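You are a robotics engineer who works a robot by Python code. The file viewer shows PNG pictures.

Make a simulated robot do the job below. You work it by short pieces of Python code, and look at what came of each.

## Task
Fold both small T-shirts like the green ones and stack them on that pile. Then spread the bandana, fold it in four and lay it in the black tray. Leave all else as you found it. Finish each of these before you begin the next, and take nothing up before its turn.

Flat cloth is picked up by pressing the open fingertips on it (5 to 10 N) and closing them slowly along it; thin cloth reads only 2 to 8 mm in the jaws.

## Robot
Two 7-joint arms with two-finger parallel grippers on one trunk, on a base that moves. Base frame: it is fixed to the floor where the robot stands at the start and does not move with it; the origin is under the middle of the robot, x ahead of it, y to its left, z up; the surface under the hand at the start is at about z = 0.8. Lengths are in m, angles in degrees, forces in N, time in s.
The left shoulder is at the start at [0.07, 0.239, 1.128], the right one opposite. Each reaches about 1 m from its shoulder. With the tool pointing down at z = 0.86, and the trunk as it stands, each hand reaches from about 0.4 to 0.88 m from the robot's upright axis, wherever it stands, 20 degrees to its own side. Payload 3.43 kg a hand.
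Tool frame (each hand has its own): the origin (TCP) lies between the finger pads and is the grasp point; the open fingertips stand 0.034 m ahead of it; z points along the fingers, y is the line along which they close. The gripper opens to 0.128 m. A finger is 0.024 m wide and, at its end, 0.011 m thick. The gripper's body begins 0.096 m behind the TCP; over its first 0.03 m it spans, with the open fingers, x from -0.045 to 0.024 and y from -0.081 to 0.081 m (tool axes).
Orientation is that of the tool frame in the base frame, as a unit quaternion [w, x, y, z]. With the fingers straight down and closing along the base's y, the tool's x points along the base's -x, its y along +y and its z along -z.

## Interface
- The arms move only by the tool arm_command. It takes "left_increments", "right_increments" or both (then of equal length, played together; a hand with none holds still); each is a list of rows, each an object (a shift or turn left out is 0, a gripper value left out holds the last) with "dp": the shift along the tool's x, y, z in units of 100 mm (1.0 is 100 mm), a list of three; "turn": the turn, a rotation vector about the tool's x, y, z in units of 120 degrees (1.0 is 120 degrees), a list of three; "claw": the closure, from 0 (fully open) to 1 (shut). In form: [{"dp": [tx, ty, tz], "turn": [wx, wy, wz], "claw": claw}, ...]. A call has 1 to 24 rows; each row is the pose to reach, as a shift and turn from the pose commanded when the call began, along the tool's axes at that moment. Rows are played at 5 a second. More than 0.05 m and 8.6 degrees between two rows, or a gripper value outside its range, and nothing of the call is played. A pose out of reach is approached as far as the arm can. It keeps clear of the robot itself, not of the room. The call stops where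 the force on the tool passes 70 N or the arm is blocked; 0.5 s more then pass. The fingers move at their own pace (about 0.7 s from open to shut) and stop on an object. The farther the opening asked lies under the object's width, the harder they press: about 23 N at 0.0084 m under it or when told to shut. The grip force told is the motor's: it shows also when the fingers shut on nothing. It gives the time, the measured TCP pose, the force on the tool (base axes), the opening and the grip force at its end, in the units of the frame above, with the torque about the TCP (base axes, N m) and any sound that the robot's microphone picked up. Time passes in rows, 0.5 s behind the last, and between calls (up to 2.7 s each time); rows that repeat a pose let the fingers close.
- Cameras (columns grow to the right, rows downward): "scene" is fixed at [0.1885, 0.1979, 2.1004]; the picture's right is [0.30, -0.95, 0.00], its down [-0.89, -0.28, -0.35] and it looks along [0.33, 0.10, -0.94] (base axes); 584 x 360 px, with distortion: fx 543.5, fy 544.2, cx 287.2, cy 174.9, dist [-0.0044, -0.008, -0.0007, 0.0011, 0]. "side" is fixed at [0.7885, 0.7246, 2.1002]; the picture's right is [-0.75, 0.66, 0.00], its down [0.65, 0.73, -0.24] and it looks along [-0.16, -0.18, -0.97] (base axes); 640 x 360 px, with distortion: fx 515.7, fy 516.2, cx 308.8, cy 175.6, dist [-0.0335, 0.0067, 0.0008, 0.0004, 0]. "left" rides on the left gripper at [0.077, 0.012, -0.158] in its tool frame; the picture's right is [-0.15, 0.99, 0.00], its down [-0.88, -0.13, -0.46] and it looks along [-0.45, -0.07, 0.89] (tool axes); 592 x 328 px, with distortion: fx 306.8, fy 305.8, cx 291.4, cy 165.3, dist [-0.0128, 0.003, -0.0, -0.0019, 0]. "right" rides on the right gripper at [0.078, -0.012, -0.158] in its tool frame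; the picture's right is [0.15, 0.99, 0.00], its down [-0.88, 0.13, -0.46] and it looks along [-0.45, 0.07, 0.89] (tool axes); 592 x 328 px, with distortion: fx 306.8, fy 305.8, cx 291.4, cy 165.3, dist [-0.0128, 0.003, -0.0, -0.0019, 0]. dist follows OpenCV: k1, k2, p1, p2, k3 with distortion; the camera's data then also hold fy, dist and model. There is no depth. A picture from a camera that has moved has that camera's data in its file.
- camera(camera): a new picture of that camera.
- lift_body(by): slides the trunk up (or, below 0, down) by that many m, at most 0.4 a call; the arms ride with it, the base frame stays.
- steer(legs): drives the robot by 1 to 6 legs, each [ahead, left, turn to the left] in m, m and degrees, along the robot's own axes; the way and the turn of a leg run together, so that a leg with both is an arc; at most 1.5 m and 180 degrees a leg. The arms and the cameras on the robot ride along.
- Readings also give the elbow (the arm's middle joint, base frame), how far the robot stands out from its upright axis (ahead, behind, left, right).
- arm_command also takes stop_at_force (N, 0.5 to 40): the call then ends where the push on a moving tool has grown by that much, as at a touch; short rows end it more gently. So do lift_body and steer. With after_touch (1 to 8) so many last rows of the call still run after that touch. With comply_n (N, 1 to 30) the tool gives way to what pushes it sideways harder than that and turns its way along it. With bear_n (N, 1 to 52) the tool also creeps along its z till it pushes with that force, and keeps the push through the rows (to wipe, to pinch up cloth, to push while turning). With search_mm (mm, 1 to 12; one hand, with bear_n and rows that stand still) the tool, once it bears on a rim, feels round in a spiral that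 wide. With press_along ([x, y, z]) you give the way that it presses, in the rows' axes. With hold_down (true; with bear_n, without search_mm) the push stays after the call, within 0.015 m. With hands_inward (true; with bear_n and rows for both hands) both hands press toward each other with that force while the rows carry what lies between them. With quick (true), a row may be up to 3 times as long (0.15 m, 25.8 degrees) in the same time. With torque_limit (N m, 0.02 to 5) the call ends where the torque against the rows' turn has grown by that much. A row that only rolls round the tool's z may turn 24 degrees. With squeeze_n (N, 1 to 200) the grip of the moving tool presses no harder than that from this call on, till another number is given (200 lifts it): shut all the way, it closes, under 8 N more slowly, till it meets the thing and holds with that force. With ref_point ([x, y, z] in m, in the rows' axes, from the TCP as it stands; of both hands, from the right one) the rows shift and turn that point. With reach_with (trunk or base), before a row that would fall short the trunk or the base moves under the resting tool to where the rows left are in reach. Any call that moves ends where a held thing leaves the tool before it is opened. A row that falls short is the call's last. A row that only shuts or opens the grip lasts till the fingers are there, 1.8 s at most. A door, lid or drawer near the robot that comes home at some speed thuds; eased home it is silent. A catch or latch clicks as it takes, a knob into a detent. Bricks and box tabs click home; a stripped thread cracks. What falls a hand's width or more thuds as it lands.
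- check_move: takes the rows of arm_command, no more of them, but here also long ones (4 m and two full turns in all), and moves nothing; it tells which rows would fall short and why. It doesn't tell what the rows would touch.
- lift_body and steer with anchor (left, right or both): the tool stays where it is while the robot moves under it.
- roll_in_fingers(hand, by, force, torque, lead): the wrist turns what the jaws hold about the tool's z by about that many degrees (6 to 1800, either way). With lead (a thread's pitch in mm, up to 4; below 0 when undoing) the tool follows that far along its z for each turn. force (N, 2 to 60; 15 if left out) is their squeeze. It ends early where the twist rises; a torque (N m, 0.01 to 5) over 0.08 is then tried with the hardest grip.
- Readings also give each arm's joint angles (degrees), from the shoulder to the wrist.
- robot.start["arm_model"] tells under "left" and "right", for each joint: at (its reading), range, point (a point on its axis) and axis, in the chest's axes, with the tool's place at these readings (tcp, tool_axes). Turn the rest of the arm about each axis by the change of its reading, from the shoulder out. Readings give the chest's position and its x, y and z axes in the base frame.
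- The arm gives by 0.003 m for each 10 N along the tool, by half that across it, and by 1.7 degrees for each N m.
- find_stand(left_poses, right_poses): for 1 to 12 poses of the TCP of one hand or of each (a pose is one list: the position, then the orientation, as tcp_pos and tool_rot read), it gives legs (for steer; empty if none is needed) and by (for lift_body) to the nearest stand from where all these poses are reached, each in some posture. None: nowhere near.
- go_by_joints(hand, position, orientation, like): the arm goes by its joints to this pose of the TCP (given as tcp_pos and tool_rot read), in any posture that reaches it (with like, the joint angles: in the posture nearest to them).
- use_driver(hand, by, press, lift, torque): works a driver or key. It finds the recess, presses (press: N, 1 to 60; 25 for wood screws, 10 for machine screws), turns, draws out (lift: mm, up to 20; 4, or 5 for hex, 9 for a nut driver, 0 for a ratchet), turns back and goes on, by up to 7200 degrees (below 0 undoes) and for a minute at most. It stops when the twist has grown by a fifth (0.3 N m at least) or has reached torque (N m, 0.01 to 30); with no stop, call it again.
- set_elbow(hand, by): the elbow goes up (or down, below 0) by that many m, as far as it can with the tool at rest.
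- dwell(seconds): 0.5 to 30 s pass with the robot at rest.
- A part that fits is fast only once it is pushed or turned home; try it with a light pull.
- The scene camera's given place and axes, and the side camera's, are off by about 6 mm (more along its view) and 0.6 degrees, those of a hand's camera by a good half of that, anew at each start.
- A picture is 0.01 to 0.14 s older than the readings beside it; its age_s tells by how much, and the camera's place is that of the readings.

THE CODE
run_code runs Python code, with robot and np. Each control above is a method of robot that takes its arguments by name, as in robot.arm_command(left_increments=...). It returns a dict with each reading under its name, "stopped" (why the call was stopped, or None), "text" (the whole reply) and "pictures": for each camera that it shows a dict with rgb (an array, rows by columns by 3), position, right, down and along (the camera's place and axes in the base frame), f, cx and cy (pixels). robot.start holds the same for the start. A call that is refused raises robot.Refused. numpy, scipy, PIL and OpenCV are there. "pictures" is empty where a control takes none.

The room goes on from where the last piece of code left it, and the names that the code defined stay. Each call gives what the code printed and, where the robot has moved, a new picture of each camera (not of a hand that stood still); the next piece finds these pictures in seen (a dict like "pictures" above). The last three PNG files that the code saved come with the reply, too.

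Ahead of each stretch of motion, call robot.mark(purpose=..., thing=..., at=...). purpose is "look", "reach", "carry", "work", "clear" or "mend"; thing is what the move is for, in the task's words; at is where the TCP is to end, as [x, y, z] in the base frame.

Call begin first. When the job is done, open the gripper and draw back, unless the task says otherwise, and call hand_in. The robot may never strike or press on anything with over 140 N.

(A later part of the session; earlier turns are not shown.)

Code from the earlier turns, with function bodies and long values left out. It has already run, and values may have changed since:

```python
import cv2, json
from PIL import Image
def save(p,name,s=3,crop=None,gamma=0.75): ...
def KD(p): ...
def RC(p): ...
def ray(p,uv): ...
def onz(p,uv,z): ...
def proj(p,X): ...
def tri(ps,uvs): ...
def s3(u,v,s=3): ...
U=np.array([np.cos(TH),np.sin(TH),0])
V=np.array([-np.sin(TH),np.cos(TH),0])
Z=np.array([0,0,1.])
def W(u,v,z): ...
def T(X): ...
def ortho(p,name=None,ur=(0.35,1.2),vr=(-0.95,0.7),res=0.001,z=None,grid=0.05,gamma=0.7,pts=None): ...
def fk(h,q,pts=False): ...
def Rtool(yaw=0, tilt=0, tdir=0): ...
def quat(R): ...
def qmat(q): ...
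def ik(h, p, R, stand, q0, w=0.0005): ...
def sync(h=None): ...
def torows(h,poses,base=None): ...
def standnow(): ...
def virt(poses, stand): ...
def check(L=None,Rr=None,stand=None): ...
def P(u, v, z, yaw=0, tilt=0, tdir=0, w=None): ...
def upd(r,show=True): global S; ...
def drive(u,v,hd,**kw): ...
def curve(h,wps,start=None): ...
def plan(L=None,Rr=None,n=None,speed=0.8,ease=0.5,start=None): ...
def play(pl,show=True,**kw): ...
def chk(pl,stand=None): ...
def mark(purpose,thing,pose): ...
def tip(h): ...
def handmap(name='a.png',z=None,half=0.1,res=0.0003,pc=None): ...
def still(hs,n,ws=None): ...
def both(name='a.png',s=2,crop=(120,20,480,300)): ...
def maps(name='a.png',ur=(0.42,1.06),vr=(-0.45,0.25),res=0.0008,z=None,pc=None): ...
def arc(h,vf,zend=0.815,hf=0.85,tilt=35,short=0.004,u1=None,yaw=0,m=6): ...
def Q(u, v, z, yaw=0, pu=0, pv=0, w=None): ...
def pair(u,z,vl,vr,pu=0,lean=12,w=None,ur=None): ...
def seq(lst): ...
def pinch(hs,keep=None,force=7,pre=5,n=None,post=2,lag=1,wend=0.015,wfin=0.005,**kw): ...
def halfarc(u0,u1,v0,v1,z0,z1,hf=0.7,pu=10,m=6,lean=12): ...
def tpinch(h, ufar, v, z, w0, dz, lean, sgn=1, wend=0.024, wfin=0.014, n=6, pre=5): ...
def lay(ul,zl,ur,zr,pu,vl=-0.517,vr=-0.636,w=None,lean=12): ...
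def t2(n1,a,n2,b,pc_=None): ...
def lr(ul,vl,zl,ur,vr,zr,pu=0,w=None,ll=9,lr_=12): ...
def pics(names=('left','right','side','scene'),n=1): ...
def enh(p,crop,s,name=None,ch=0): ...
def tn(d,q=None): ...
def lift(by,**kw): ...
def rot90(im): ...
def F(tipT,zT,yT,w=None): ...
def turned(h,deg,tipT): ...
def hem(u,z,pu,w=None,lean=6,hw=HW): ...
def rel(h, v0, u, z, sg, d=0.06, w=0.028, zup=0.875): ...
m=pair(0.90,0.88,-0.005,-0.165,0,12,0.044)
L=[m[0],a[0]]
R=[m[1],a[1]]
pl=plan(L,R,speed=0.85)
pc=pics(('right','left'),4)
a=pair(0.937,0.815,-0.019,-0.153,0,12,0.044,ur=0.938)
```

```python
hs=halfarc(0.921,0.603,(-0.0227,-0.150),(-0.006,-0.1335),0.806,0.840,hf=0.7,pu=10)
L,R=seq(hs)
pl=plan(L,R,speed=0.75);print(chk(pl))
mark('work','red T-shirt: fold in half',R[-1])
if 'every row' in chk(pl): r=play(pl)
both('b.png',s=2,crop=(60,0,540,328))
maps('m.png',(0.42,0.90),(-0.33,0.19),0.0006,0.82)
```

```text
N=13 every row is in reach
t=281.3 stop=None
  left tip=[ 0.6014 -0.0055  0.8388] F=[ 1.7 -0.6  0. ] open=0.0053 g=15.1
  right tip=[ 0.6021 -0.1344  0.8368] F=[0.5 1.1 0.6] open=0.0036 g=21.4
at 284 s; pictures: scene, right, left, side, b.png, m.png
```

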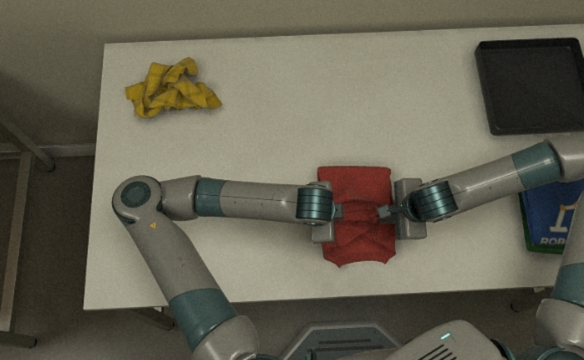

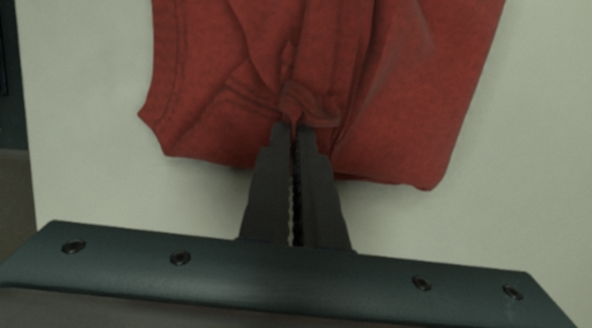

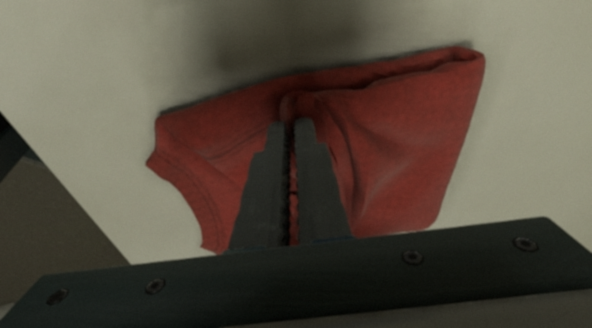

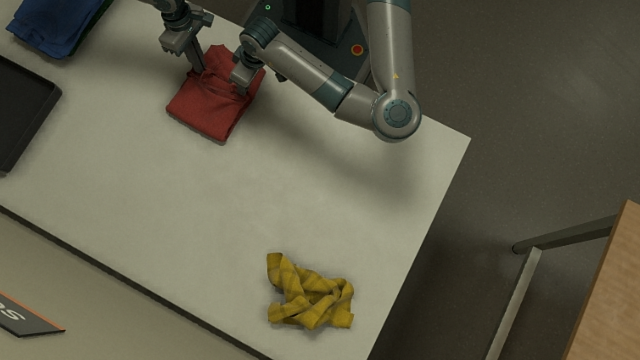

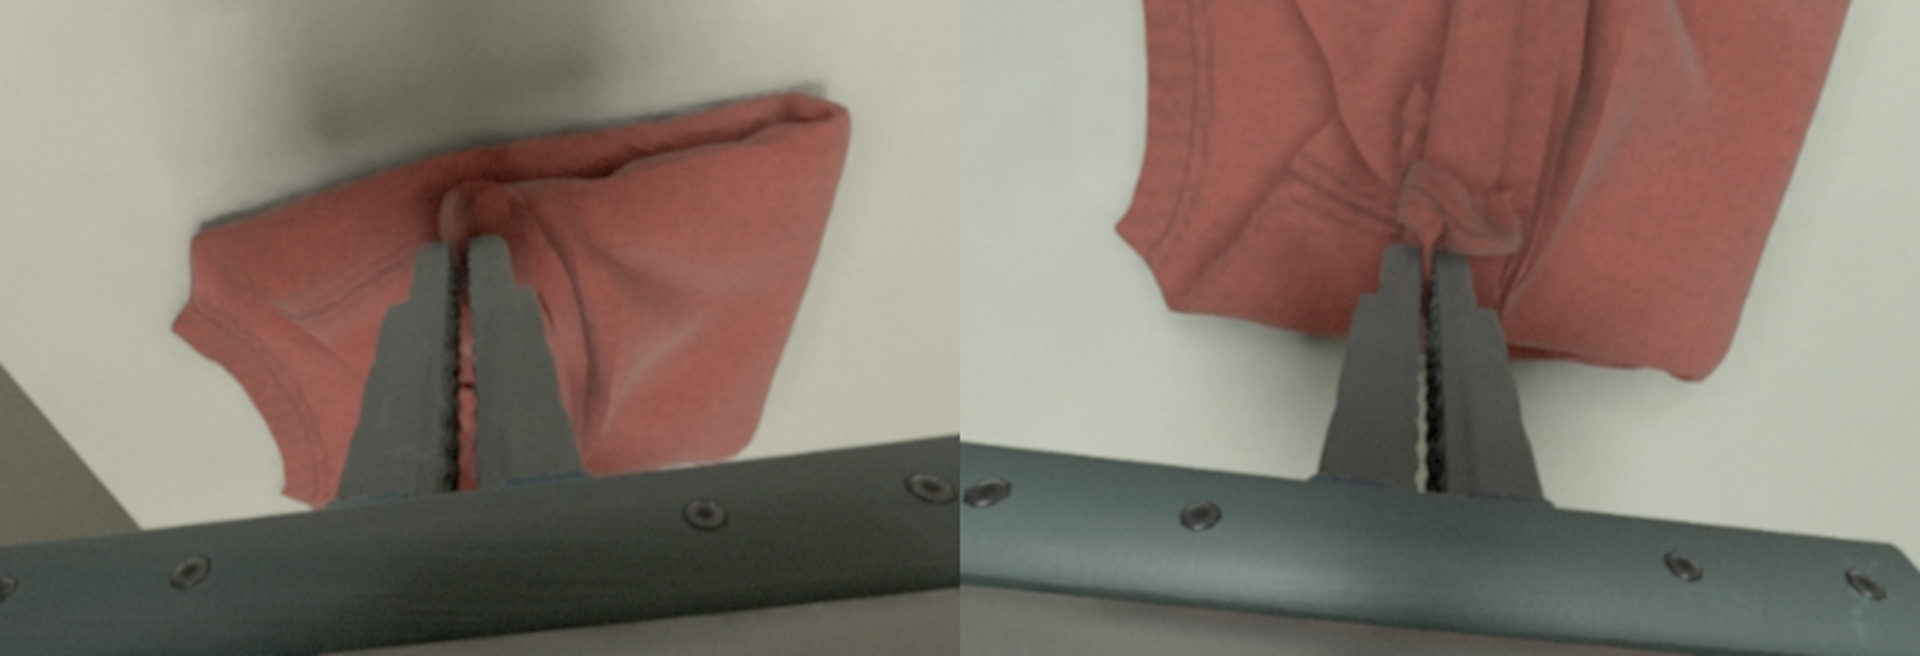

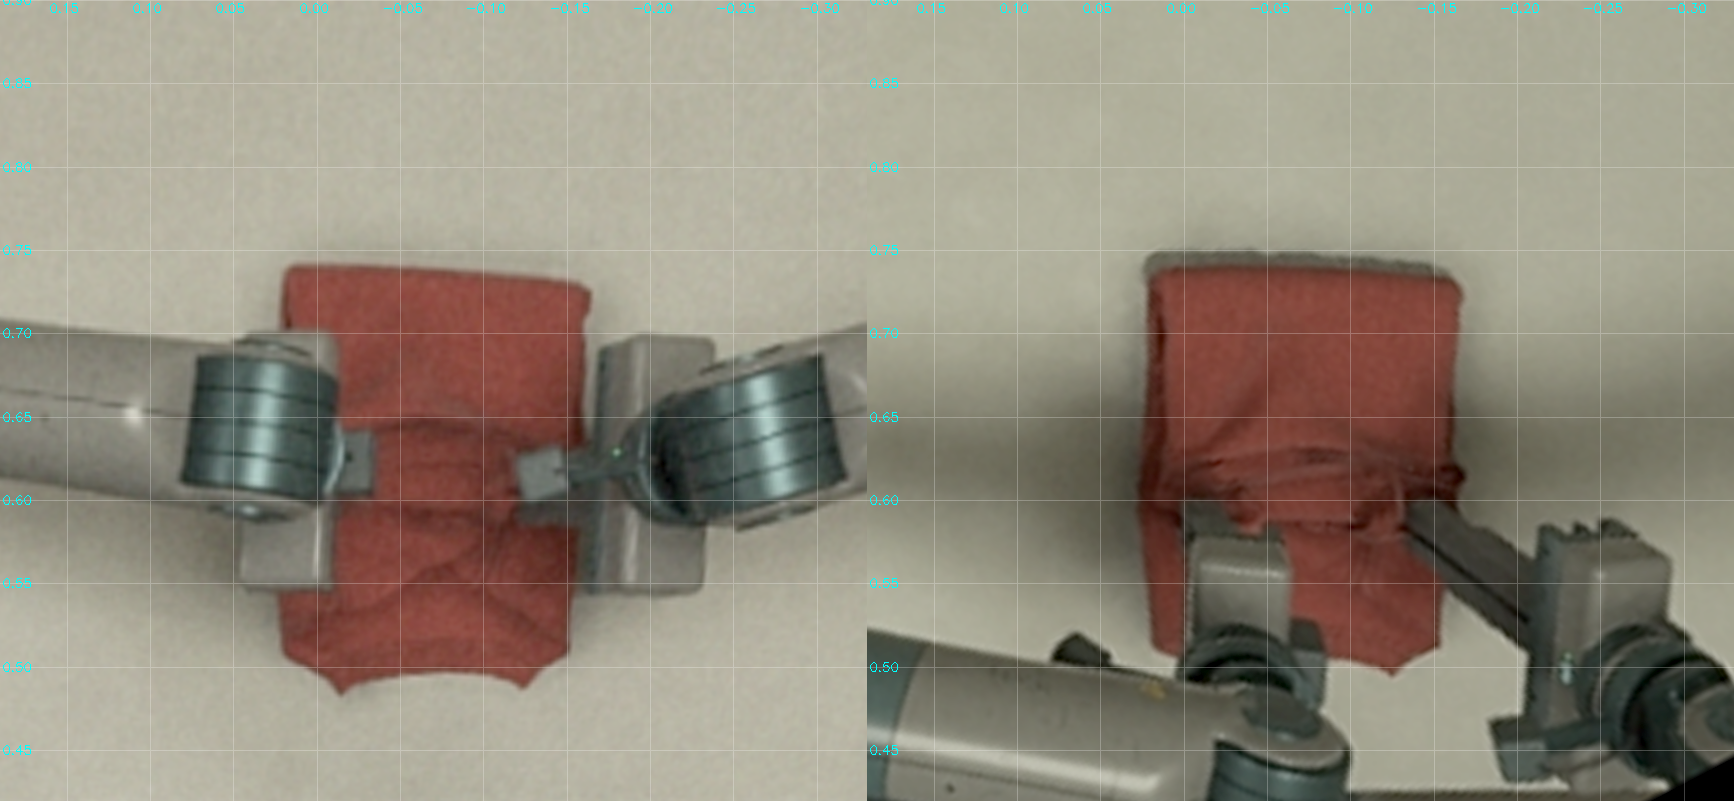

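```python
pc=pics(('scene','side','left','right'),8)
enh(pc['left'],(240,40,490,260),4,'a.png')
enh(pc['right'],(220,0,480,200),4,'b.png')
enh(pc['side'],(160,50,260,150),10,'c.png')
```

```text
at 286 s; pictures: a.png, b.png, c.png
```

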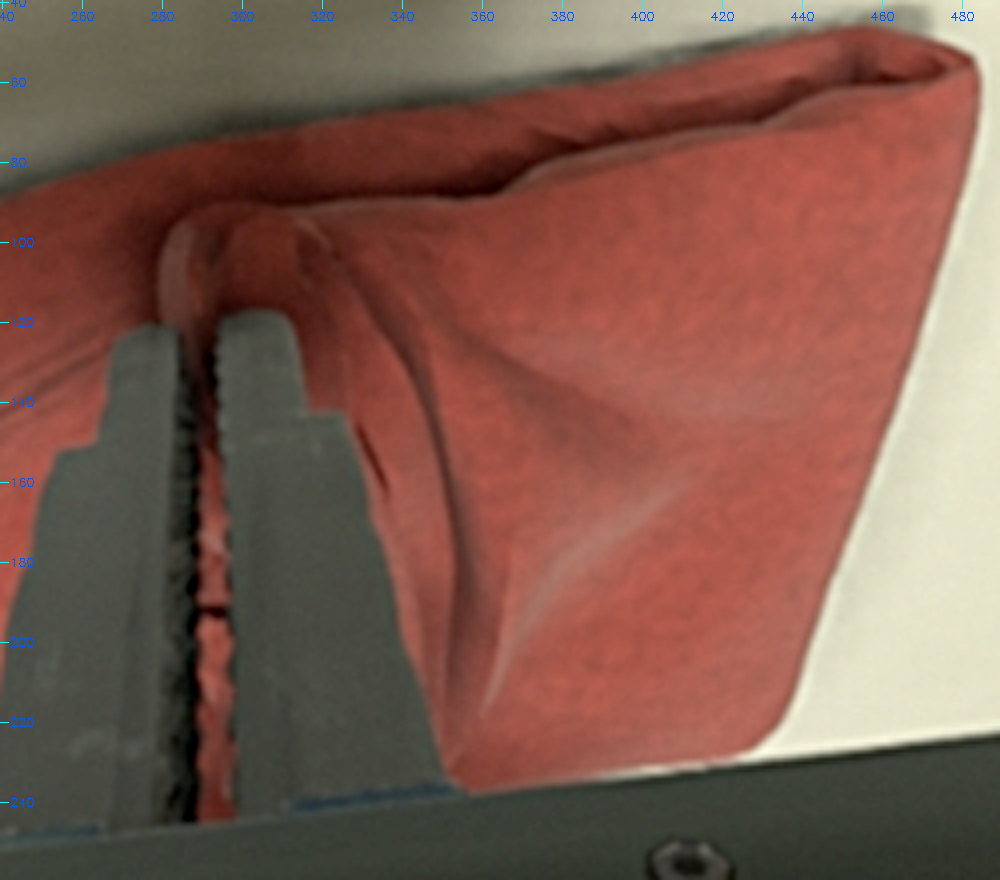

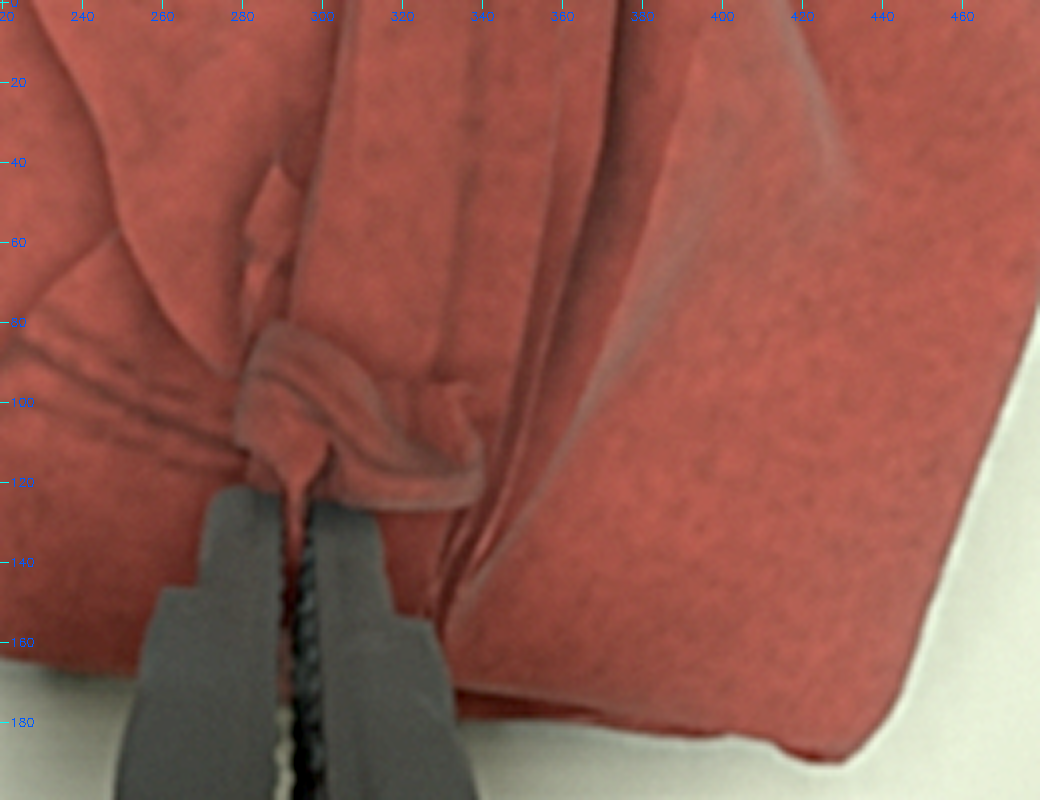

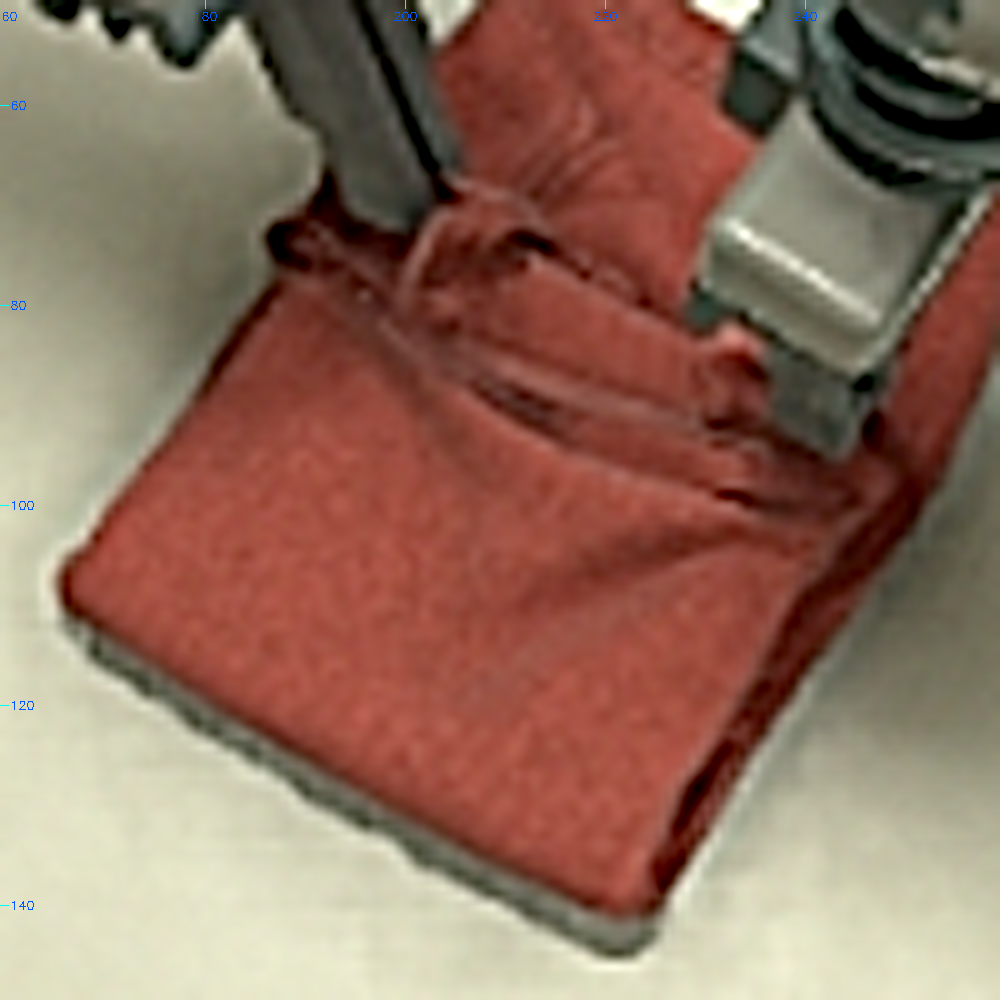

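```python
sync()
L,R=seq([pair(0.598,0.840,-0.006,-0.1335,6,12,0.018),pair(0.594,0.848,-0.006,-0.1335,0,12,0.032),pair(0.60,0.875,-0.010,-0.130,-4,14,0.03),pair(0.64,0.888,-0.02,-0.12,-10,17,0.012),pair(0.672,0.875,-0.025,-0.115,-15,18,0.0)])
pl=plan(L,R,speed=0.7);print(chk(pl))
mark('work','red T-shirt: smooth the hem flat',R[-1])
if 'every row' in chk(pl): r=play(pl)
pc=pics(('scene','side','left','right'),6)
save(np.hstack([pc[h]['rgb'][0:260,60:480] for h in('left','right')]),'b.png',s=2,gamma=0.6)
enh(pc['side'],(160,40,270,150),9,'c.png')
enh(pc['scene'],(305,155,410,275),8,'a.png')
```

```text
N=6 every row is in reach
t=287.7 stop=None
  left tip=[ 0.672  -0.0256  0.8751] F=[ 2.1 -0.3 -1.1] open=0.0000 g=16.3
  right tip=[ 0.6722 -0.1159  0.8755] F=[ 0.3  0.2 -0.9] open=0.0000 g=18.2
at 288 s; pictures: scene, right, left, side, b.png, c.png, a.png
```

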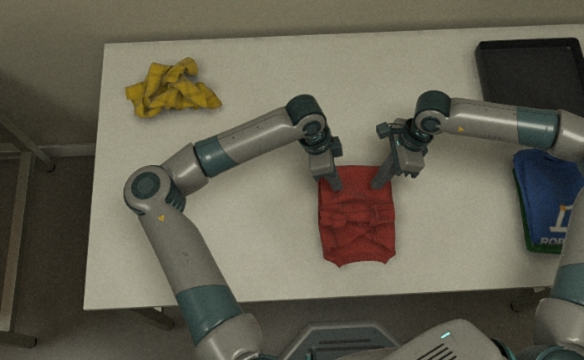

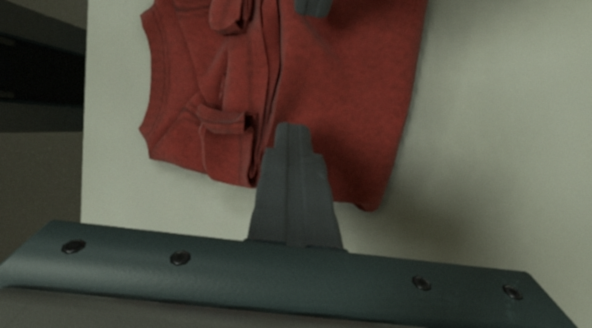

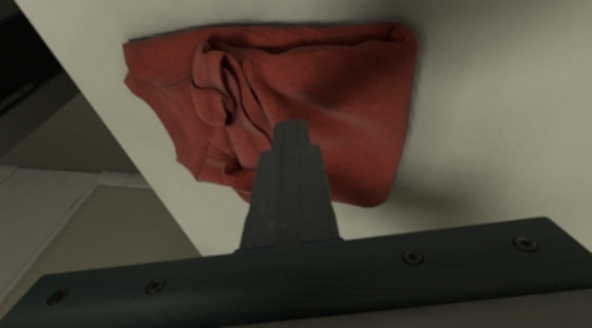

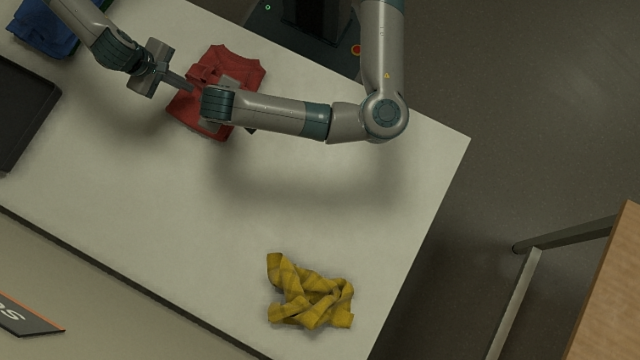

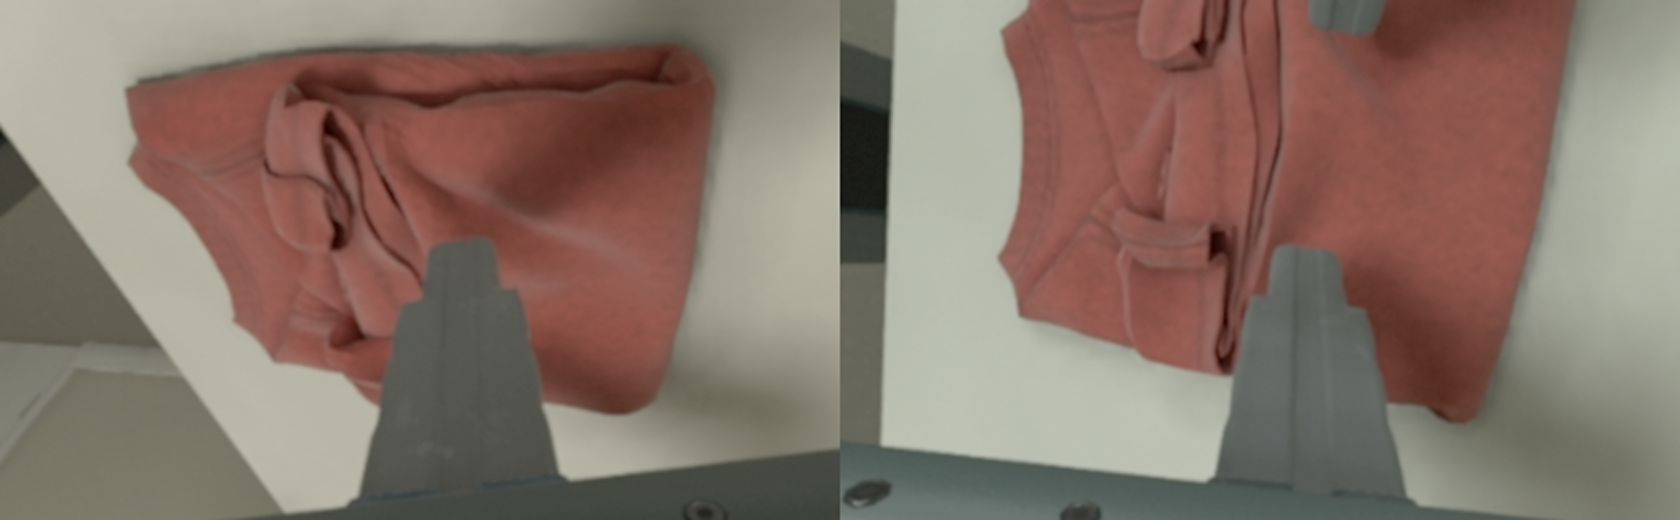

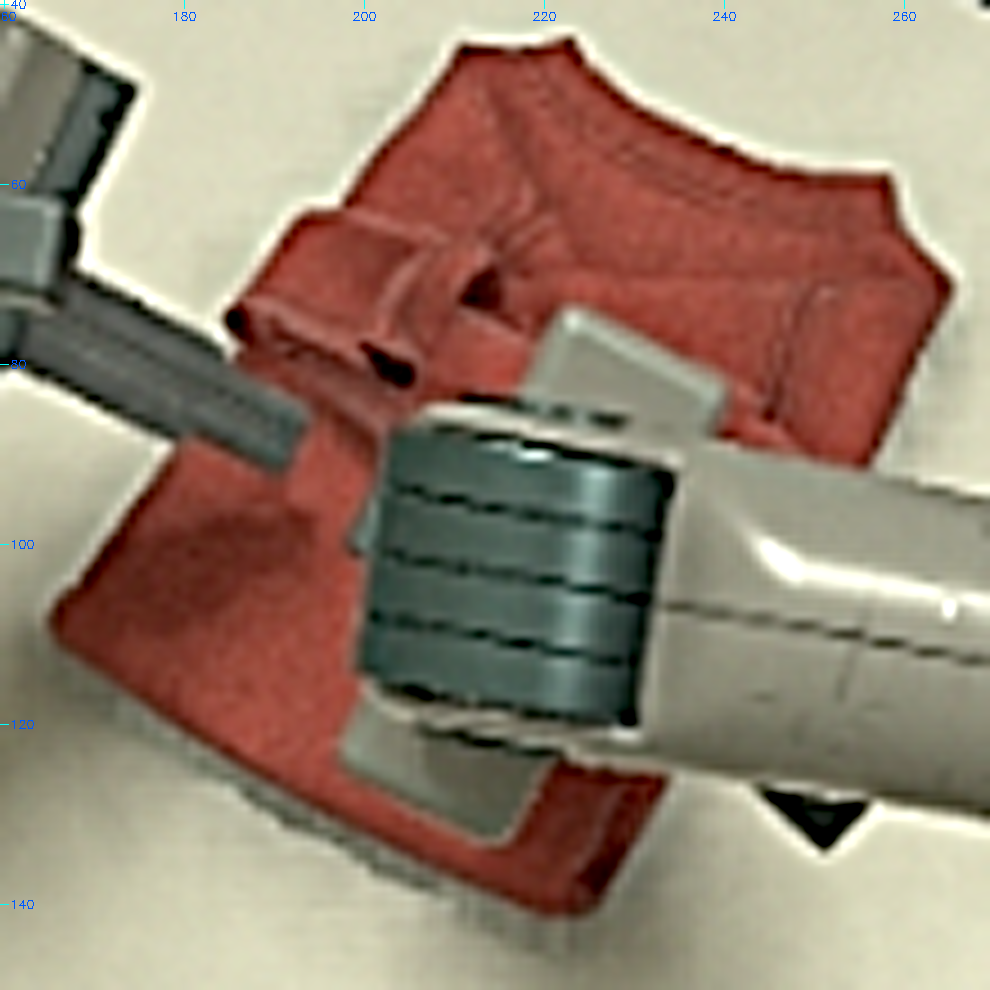

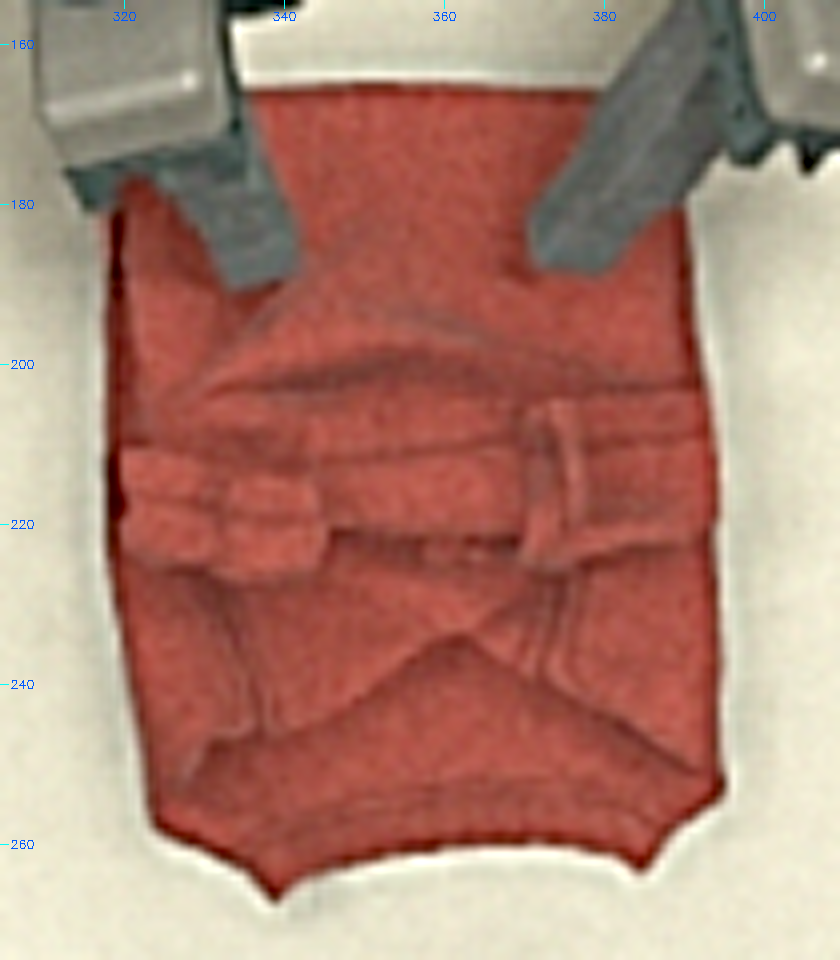

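```python
print('L tail corner',tn({'left':(228,124),'right':(239,27)}),tn({'left':(228,124),'scene':(344,214)}))
print('R tail',tn({'right':(248,119),'side':(203,80.5)}),tn({'right':(248,119),'scene':(373,205)}))
print('R corner',tn({'right':(252,184),'side':(185.5,75)}),tn({'side':(185.5,75),'scene':(392,204)}))
print('L corner',tn({'left':(226,57),'scene':(320,211)}))
print('fold corners',tn({'right':(376,208),'side':(165,109)}),tn({'left':(414,40),'side':(223,141)}))
# stereo of the two hand cameras by sweeping height planes
def sweep(ur,vr,zs,res=0.001,cams=('left','right'),k=13):
    sc=[]
    for z in zs:
        im=[]
        for c in cams:
            uu,vv=np.meshgrid(np.arange(ur[1],ur[0],-res),np.arange(vr[1],vr[0],-res),indexing='ij')
            X=uu[...,None]*U+vv[...,None]*V+z*Z
            px=proj(pc[c],X.reshape(-1,3)).reshape(uu.shape+(2,)).astype(np.float32)
            g=np.log(pc[c]['rgb'].astype(np.float32).sum(2)+5)
            a=cv2.remap(g,px[...,0],px[...,1],cv2.INTER_LINEAR)
            a=cv2.GaussianBlur(a,(0,0),1.0)-cv2.GaussianBlur(a,(0,0),5);im.append(a)
        f=lambda x:cv2.GaussianBlur(x,(0,0),k/3)
        sc.append(f(im[0]*im[1])/np.sqrt(f(im[0]**2)*f(im[1]**2)+1e-9))
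    sc=np.array(sc);return np.array(zs)[sc.argmax(0)],sc.max(0)
import cv2
zz,q=sweep((0.56,0.70),(-0.16,0.02),np.arange(0.81,0.885,0.002),cams=('right','scene'),k=18)
np.set_printoptions(linewidth=200)
print(np.round(np.arange(0.02,-0.16,-0.015),3))
for i in range(0,zz.shape[0],10): print(round(0.70-i*0.001,3),' '.join(('%.3f'%zz[i,j] if q[i,j]>0.6 else '  -  ') for j in range(0,zz.shape[1],15)))
```

```text
L tail corner (array([ 0.6115, -0.0373,  0.8461]), [[2.6, -0.3], [-2.7, -1.1]]) (array([ 0.6074, -0.0363,  0.8451]), [[-1.8, -2.2], [0.7, -0.6]])
R tail (array([ 0.6244, -0.1071,  0.8419]), [[-4.9, 0.1], [-0.4, 1.4]]) (array([ 0.6271, -0.107 ,  0.8384]), [[-0.3, 0.6], [-0.2, -0.0]])
R corner (array([ 0.6289, -0.1632,  0.8262]), [[-5.4, 0.1], [-0.5, 1.7]]) (array([ 0.6276, -0.1557,  0.8405]), [[0.9, 0.2], [0.9, -0.5]])
L corner (array([0.62  , 0.019 , 0.8382]), [[-2.8, -4.3], [1.2, -0.7]])
fold corners (array([ 0.7373, -0.1559,  0.8442]), [[-1.3, -3.0], [-1.0, -0.0]]) (array([0.7421, 0.027 , 0.8506]), [[-1.0, 1.9], [0.2, 0.3]])
[ 0.02   0.005 -0.01  -0.025 -0.04  -0.055 -0.07  -0.085 -0.1   -0.115 -0.13  -0.145]
0.7   -     -     -   0.864   -   0.812   -     -   0.872   -     -     -  
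0.69   -     -     -     -     -     -     -     -     -     -     -     -  
0.68   -     -   0.836   -     -   0.826   -     -     -     -     -     -  
0.67   -     -     -     -     -     -     -     -     -     -     -     -  
0.66   -     -     -     -   0.838 0.838   -     -     -     -     -     -  
0.65   -     -     -     -   0.836   -     -     -     -     -     -     -  
0.64   -     -     -     -   0.832   -     -     -     -     -   0.832   -  
0.63   -     -     -     -     -     -     -   0.824   -     -   0.832   -  
0.62   -     -     -     -     -   0.826 0.824 0.822   -     -     -     -  
0.61   -     -     -     -     -   0.824 0.856   -     -     -     -   0.884
0.6   -     -     -     -     -     -   0.818 0.820   -     -     -   0.872
0.59   -     -     -     -     -     -     -     -     -     -   0.836 0.864
0.58   -     -     -     -     -   0.810 0.810   -     -     -     -   0.864
0.57   -     -     -     -     -     -     -   0.812   -     -     -   0.868
at 288 s; pictures: none, as the robot has not moved
```

```python
L,R=seq([pair(0.664,0.848,-0.019,-0.124,-10,15,0.0),pair(0.648,0.832,-0.017,-0.126,-6,14,0.0),pair(0.61,0.832,-0.016,-0.126,-4,14,0.0),pair(0.565,0.831,-0.014,-0.126,4,13,0.0),pair(0.53,0.828,-0.012,-0.127,10,12,0.0),pair(0.508,0.84,-0.010,-0.128,10,12,0.0),pair(0.51,0.872,-0.008,-0.132,6,12,0.03)])
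pl=plan(L,R,speed=0.5);print(chk(pl))
mark('work','red T-shirt: smooth the hem flat',R[-1])
if 'every row' in chk(pl): r=play(pl)
pc=pics(('scene','side','left','right'),6)
save(np.hstack([pc[h]['rgb'][0:260,150:570] for h in('left','right')]),'b.png',s=2,gamma=0.6)
maps('m.png',(0.42,0.84),(-0.28,0.14),0.0005,0.82,pc=pc)
```

```text
N=11 left hand would fall short: row 8, 9, 10, 11 (row 8: joint 4 at its end (1 is at the shoulder); short by 0.018 m and 2.0 degrees; the last pose is in reach with the trunk moved by 0.1 m; with reach_with the robot looks for a place from which the rows are in reach)
right hand would fall short: row 8, 9, 10, 11 (row 8: joint 4 at its end (1 is at the shoulder); short by 0.013 m and 1.0 degrees; the last pose is in reach with the trunk moved by 0.1 m; with reach_with the robot looks for a place from which the rows are in reach)
at 288 s; pictures: scene, side, b.png, m.png
```

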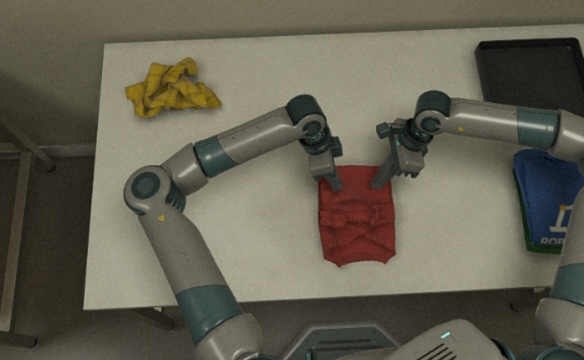

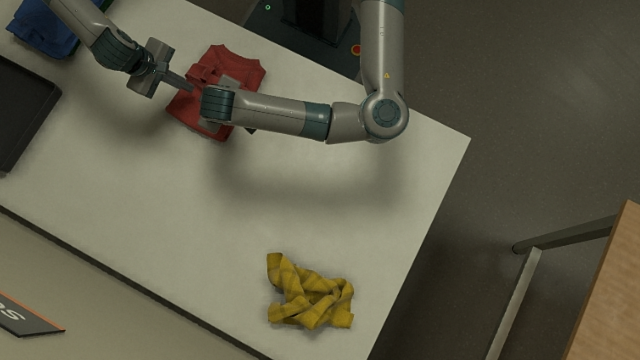

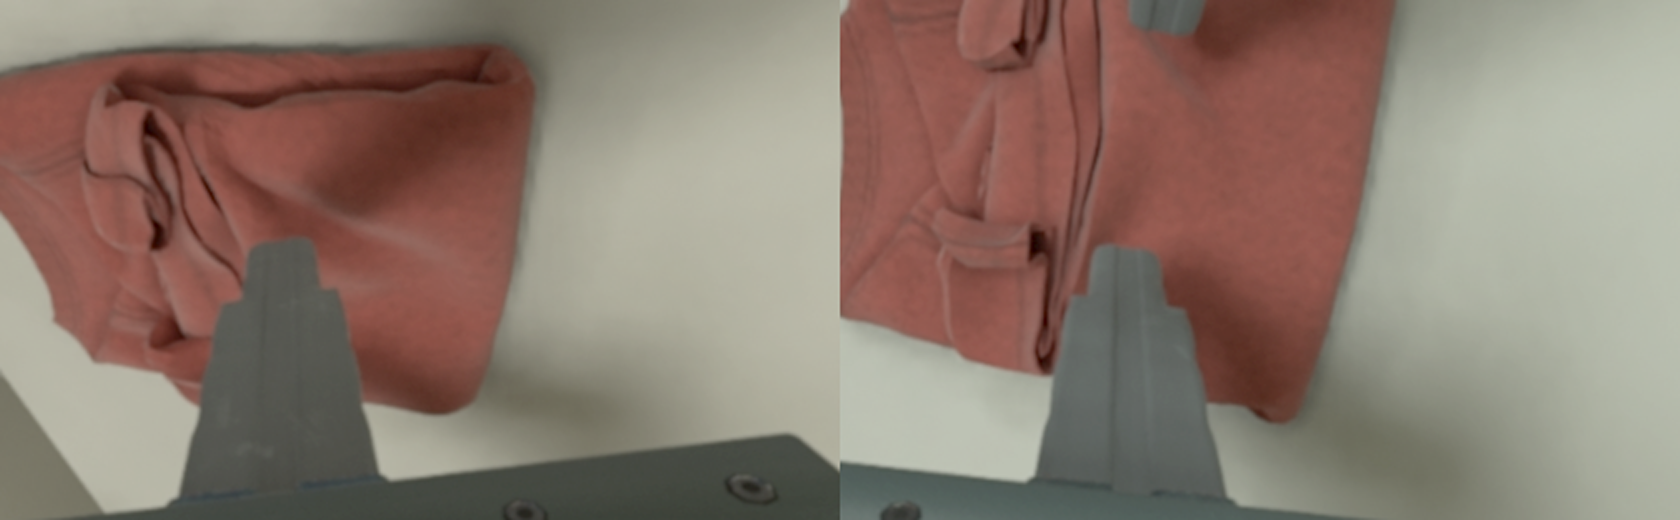

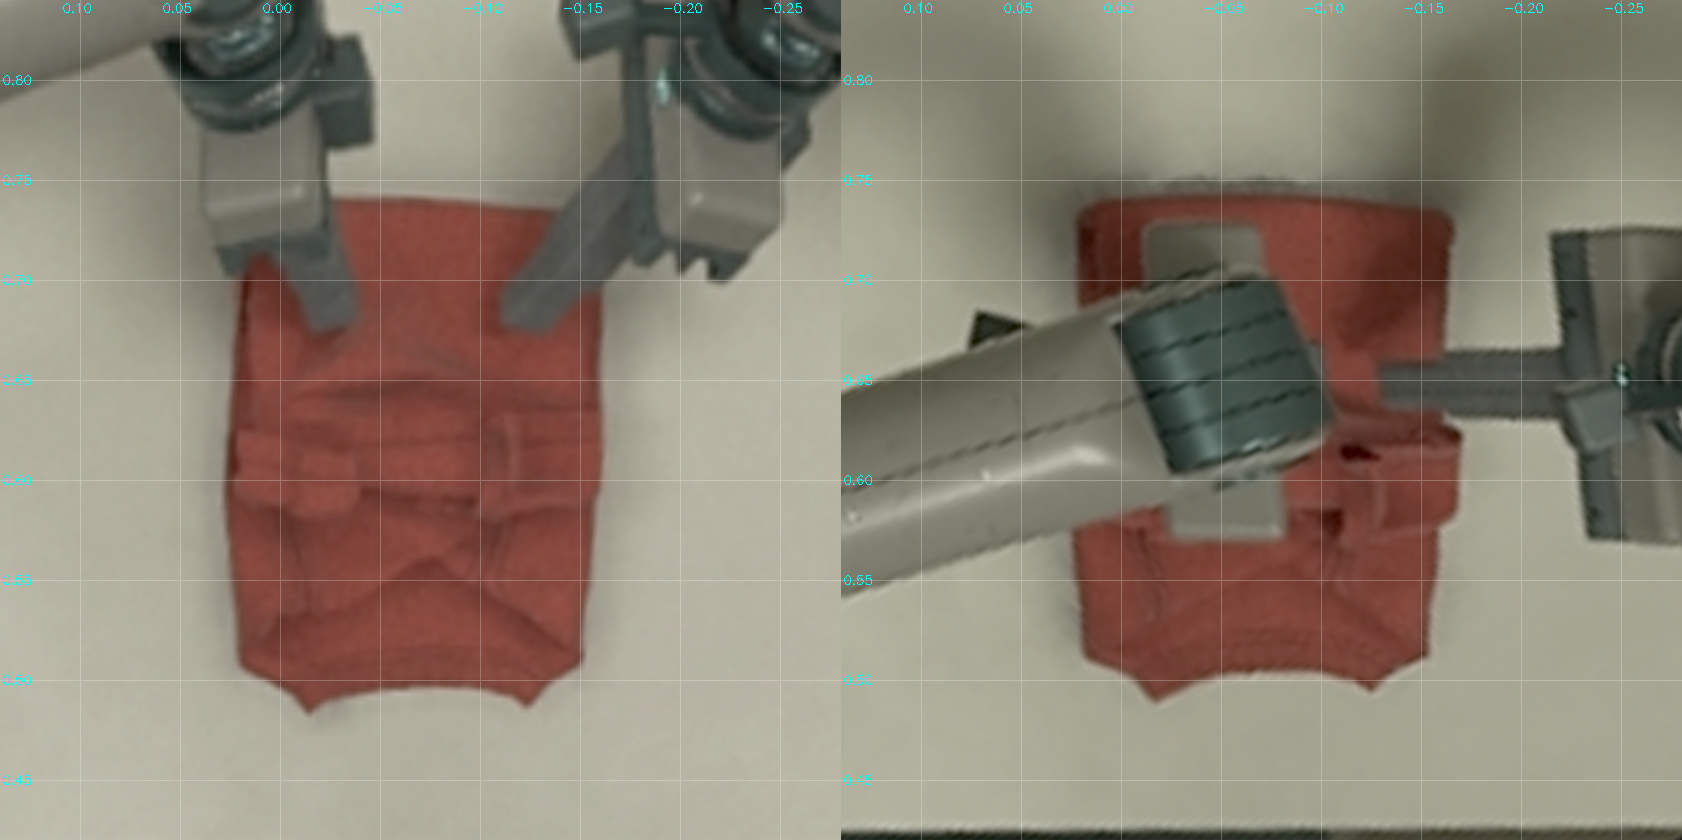

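```python
L,R=seq([pair(0.664,0.848,-0.019,-0.124,-10,15,0.0),pair(0.648,0.832,-0.017,-0.126,-6,14,0.0),pair(0.61,0.832,-0.016,-0.126,-4,14,0.0),pair(0.565,0.831,-0.014,-0.126,-4,13,0.0),pair(0.53,0.828,-0.012,-0.127,-4,12,0.0),pair(0.51,0.84,-0.010,-0.128,-7,12,0.0),pair(0.52,0.872,-0.008,-0.132,-5,12,0.03)])
pl=plan(L,R,speed=0.5);print(chk(pl))
tl=tpinch('left',0.575,-0.005,0.812,0.06,0.004,-12);tr=tpinch('right',0.575,-0.135,0.812,0.06,0.004,12)
print(chk({'left':tl,'right':tr}))
if 'every row' in chk(pl):
    mark('work','red T-shirt: smooth the hem flat',R[-1])
    r=play(pl)
    pc=pics(('scene','side','left','right'),6)
    save(np.hstack([pc[h]['rgb'][0:260,150:570] for h in('left','right')]),'b.png',s=2,gamma=0.6)
    maps('m.png',(0.42,0.84),(-0.28,0.14),0.0005,0.82,pc=pc)
```

```text
N=11 every row is in reach
N=14 every row is in reach
t=290.5 stop=None
  left tip=[ 0.5198 -0.0073  0.8716] F=[ 1.3 -1.1 -0.7] open=0.0297 g=0.1
  right tip=[ 0.5199 -0.1327  0.8713] F=[ 0.5  0.2 -1. ] open=0.0297 g=0.0
at 290 s; pictures: scene, right, left, side, b.png, m.png
```

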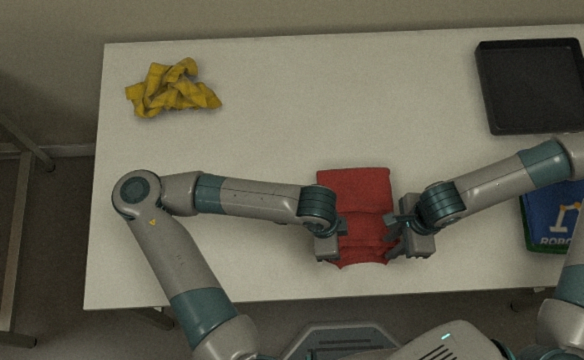

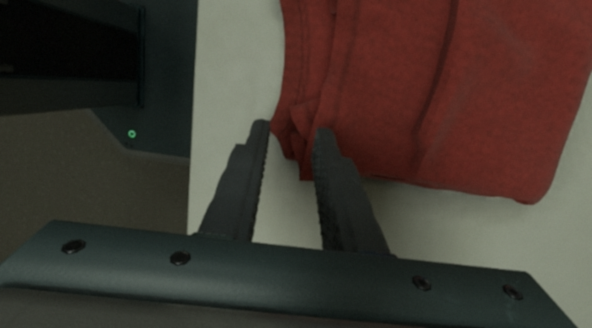

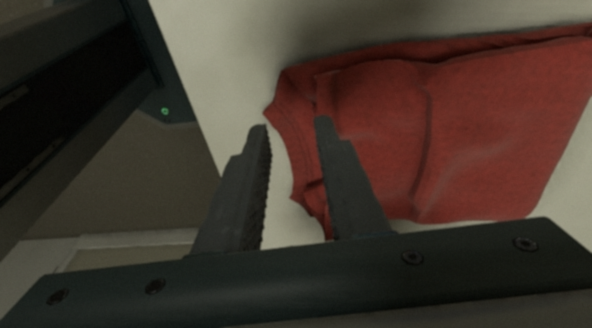

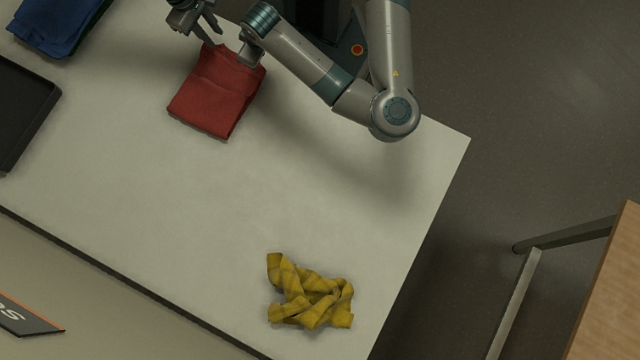

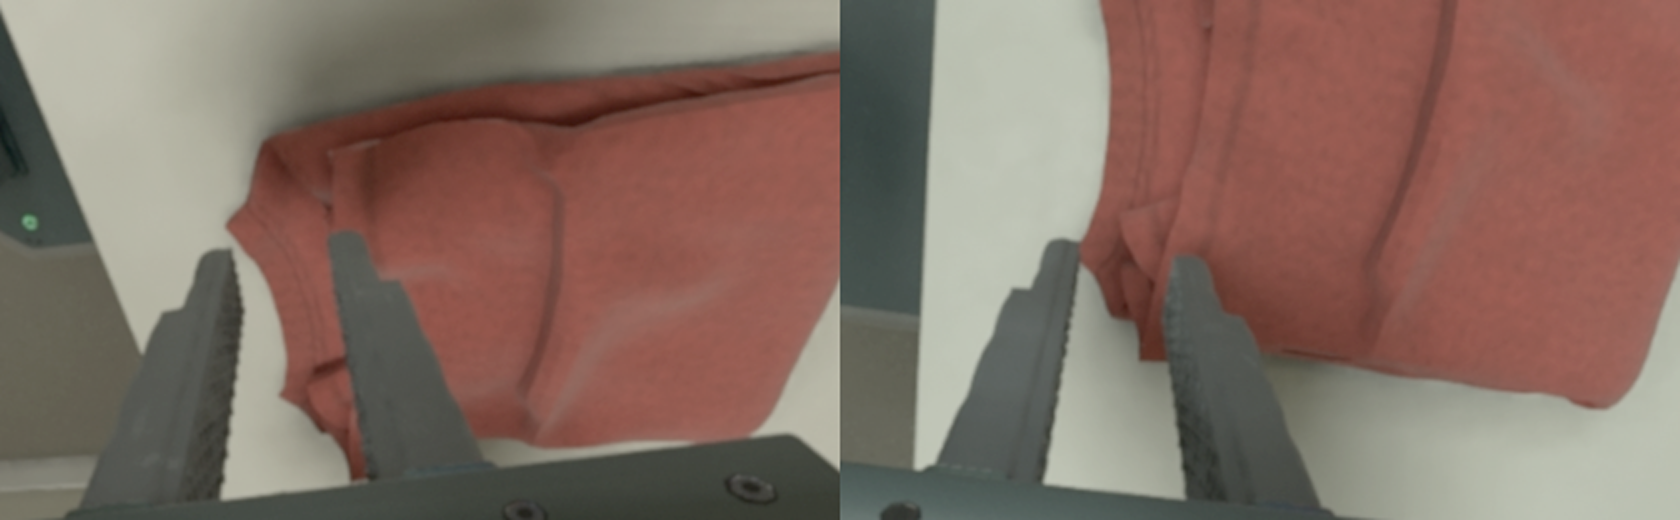

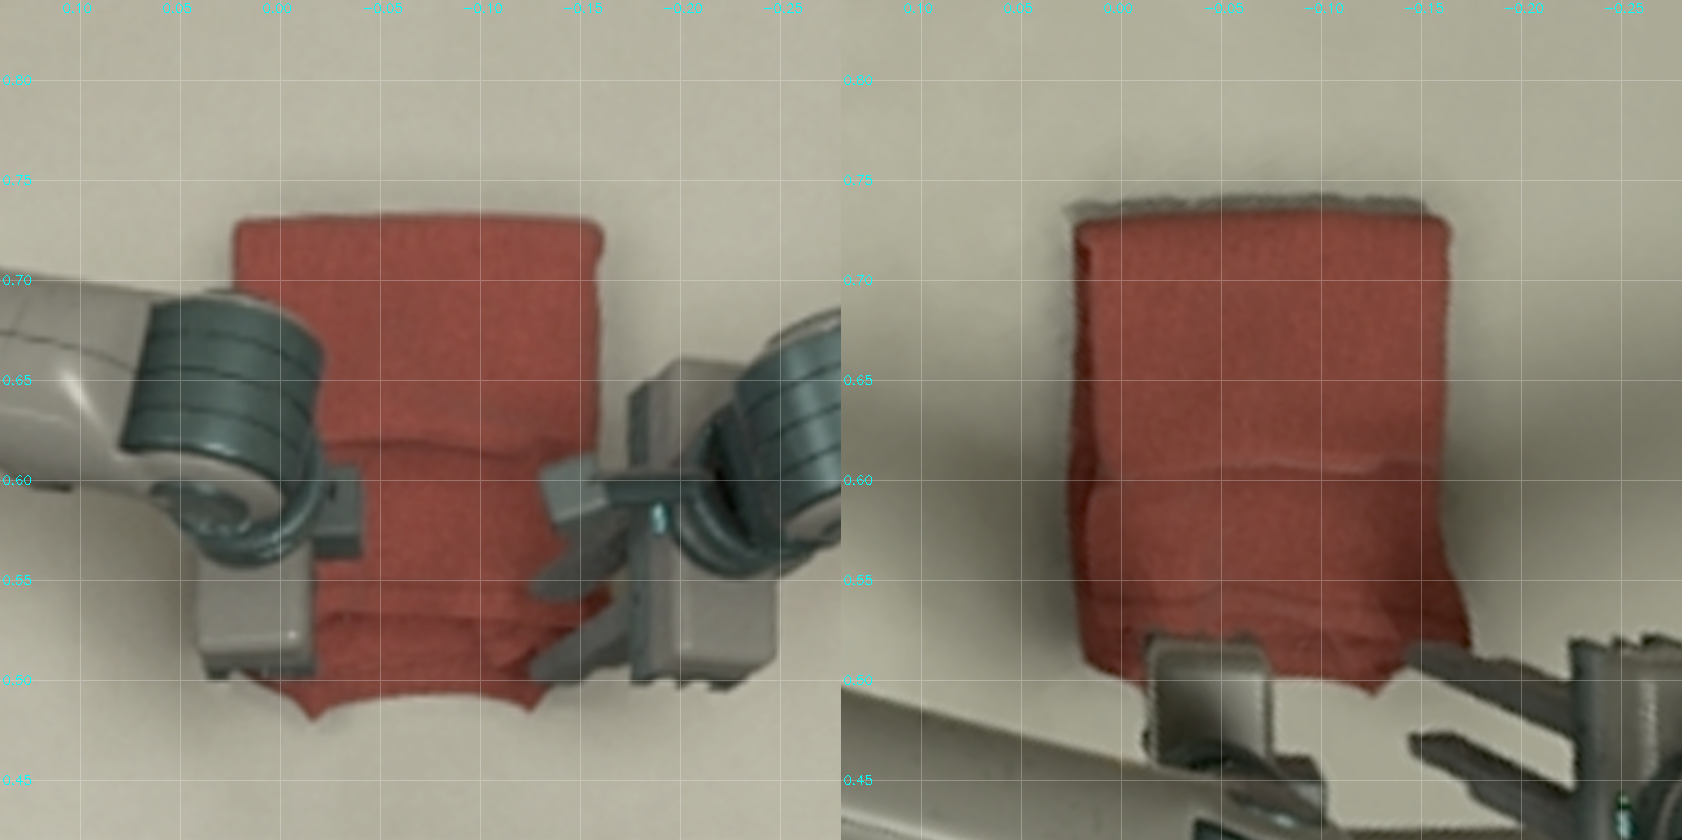

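```python
Image.fromarray(np.hstack([ortho(pc['left'],ur=(0.46,0.66),vr=(-0.20,0.05),res=0.0003,z=0.815),ortho(pc['right'],ur=(0.46,0.66),vr=(-0.20,0.05),res=0.0003,z=0.815)])).save('a.png')
enh(pc['left'],(250,40,420,240),5,'b.png')
enh(pc['right'],(250,40,420,220),5,'c.png')
```

```text
at 290 s; pictures: a.png, b.png, c.png
```

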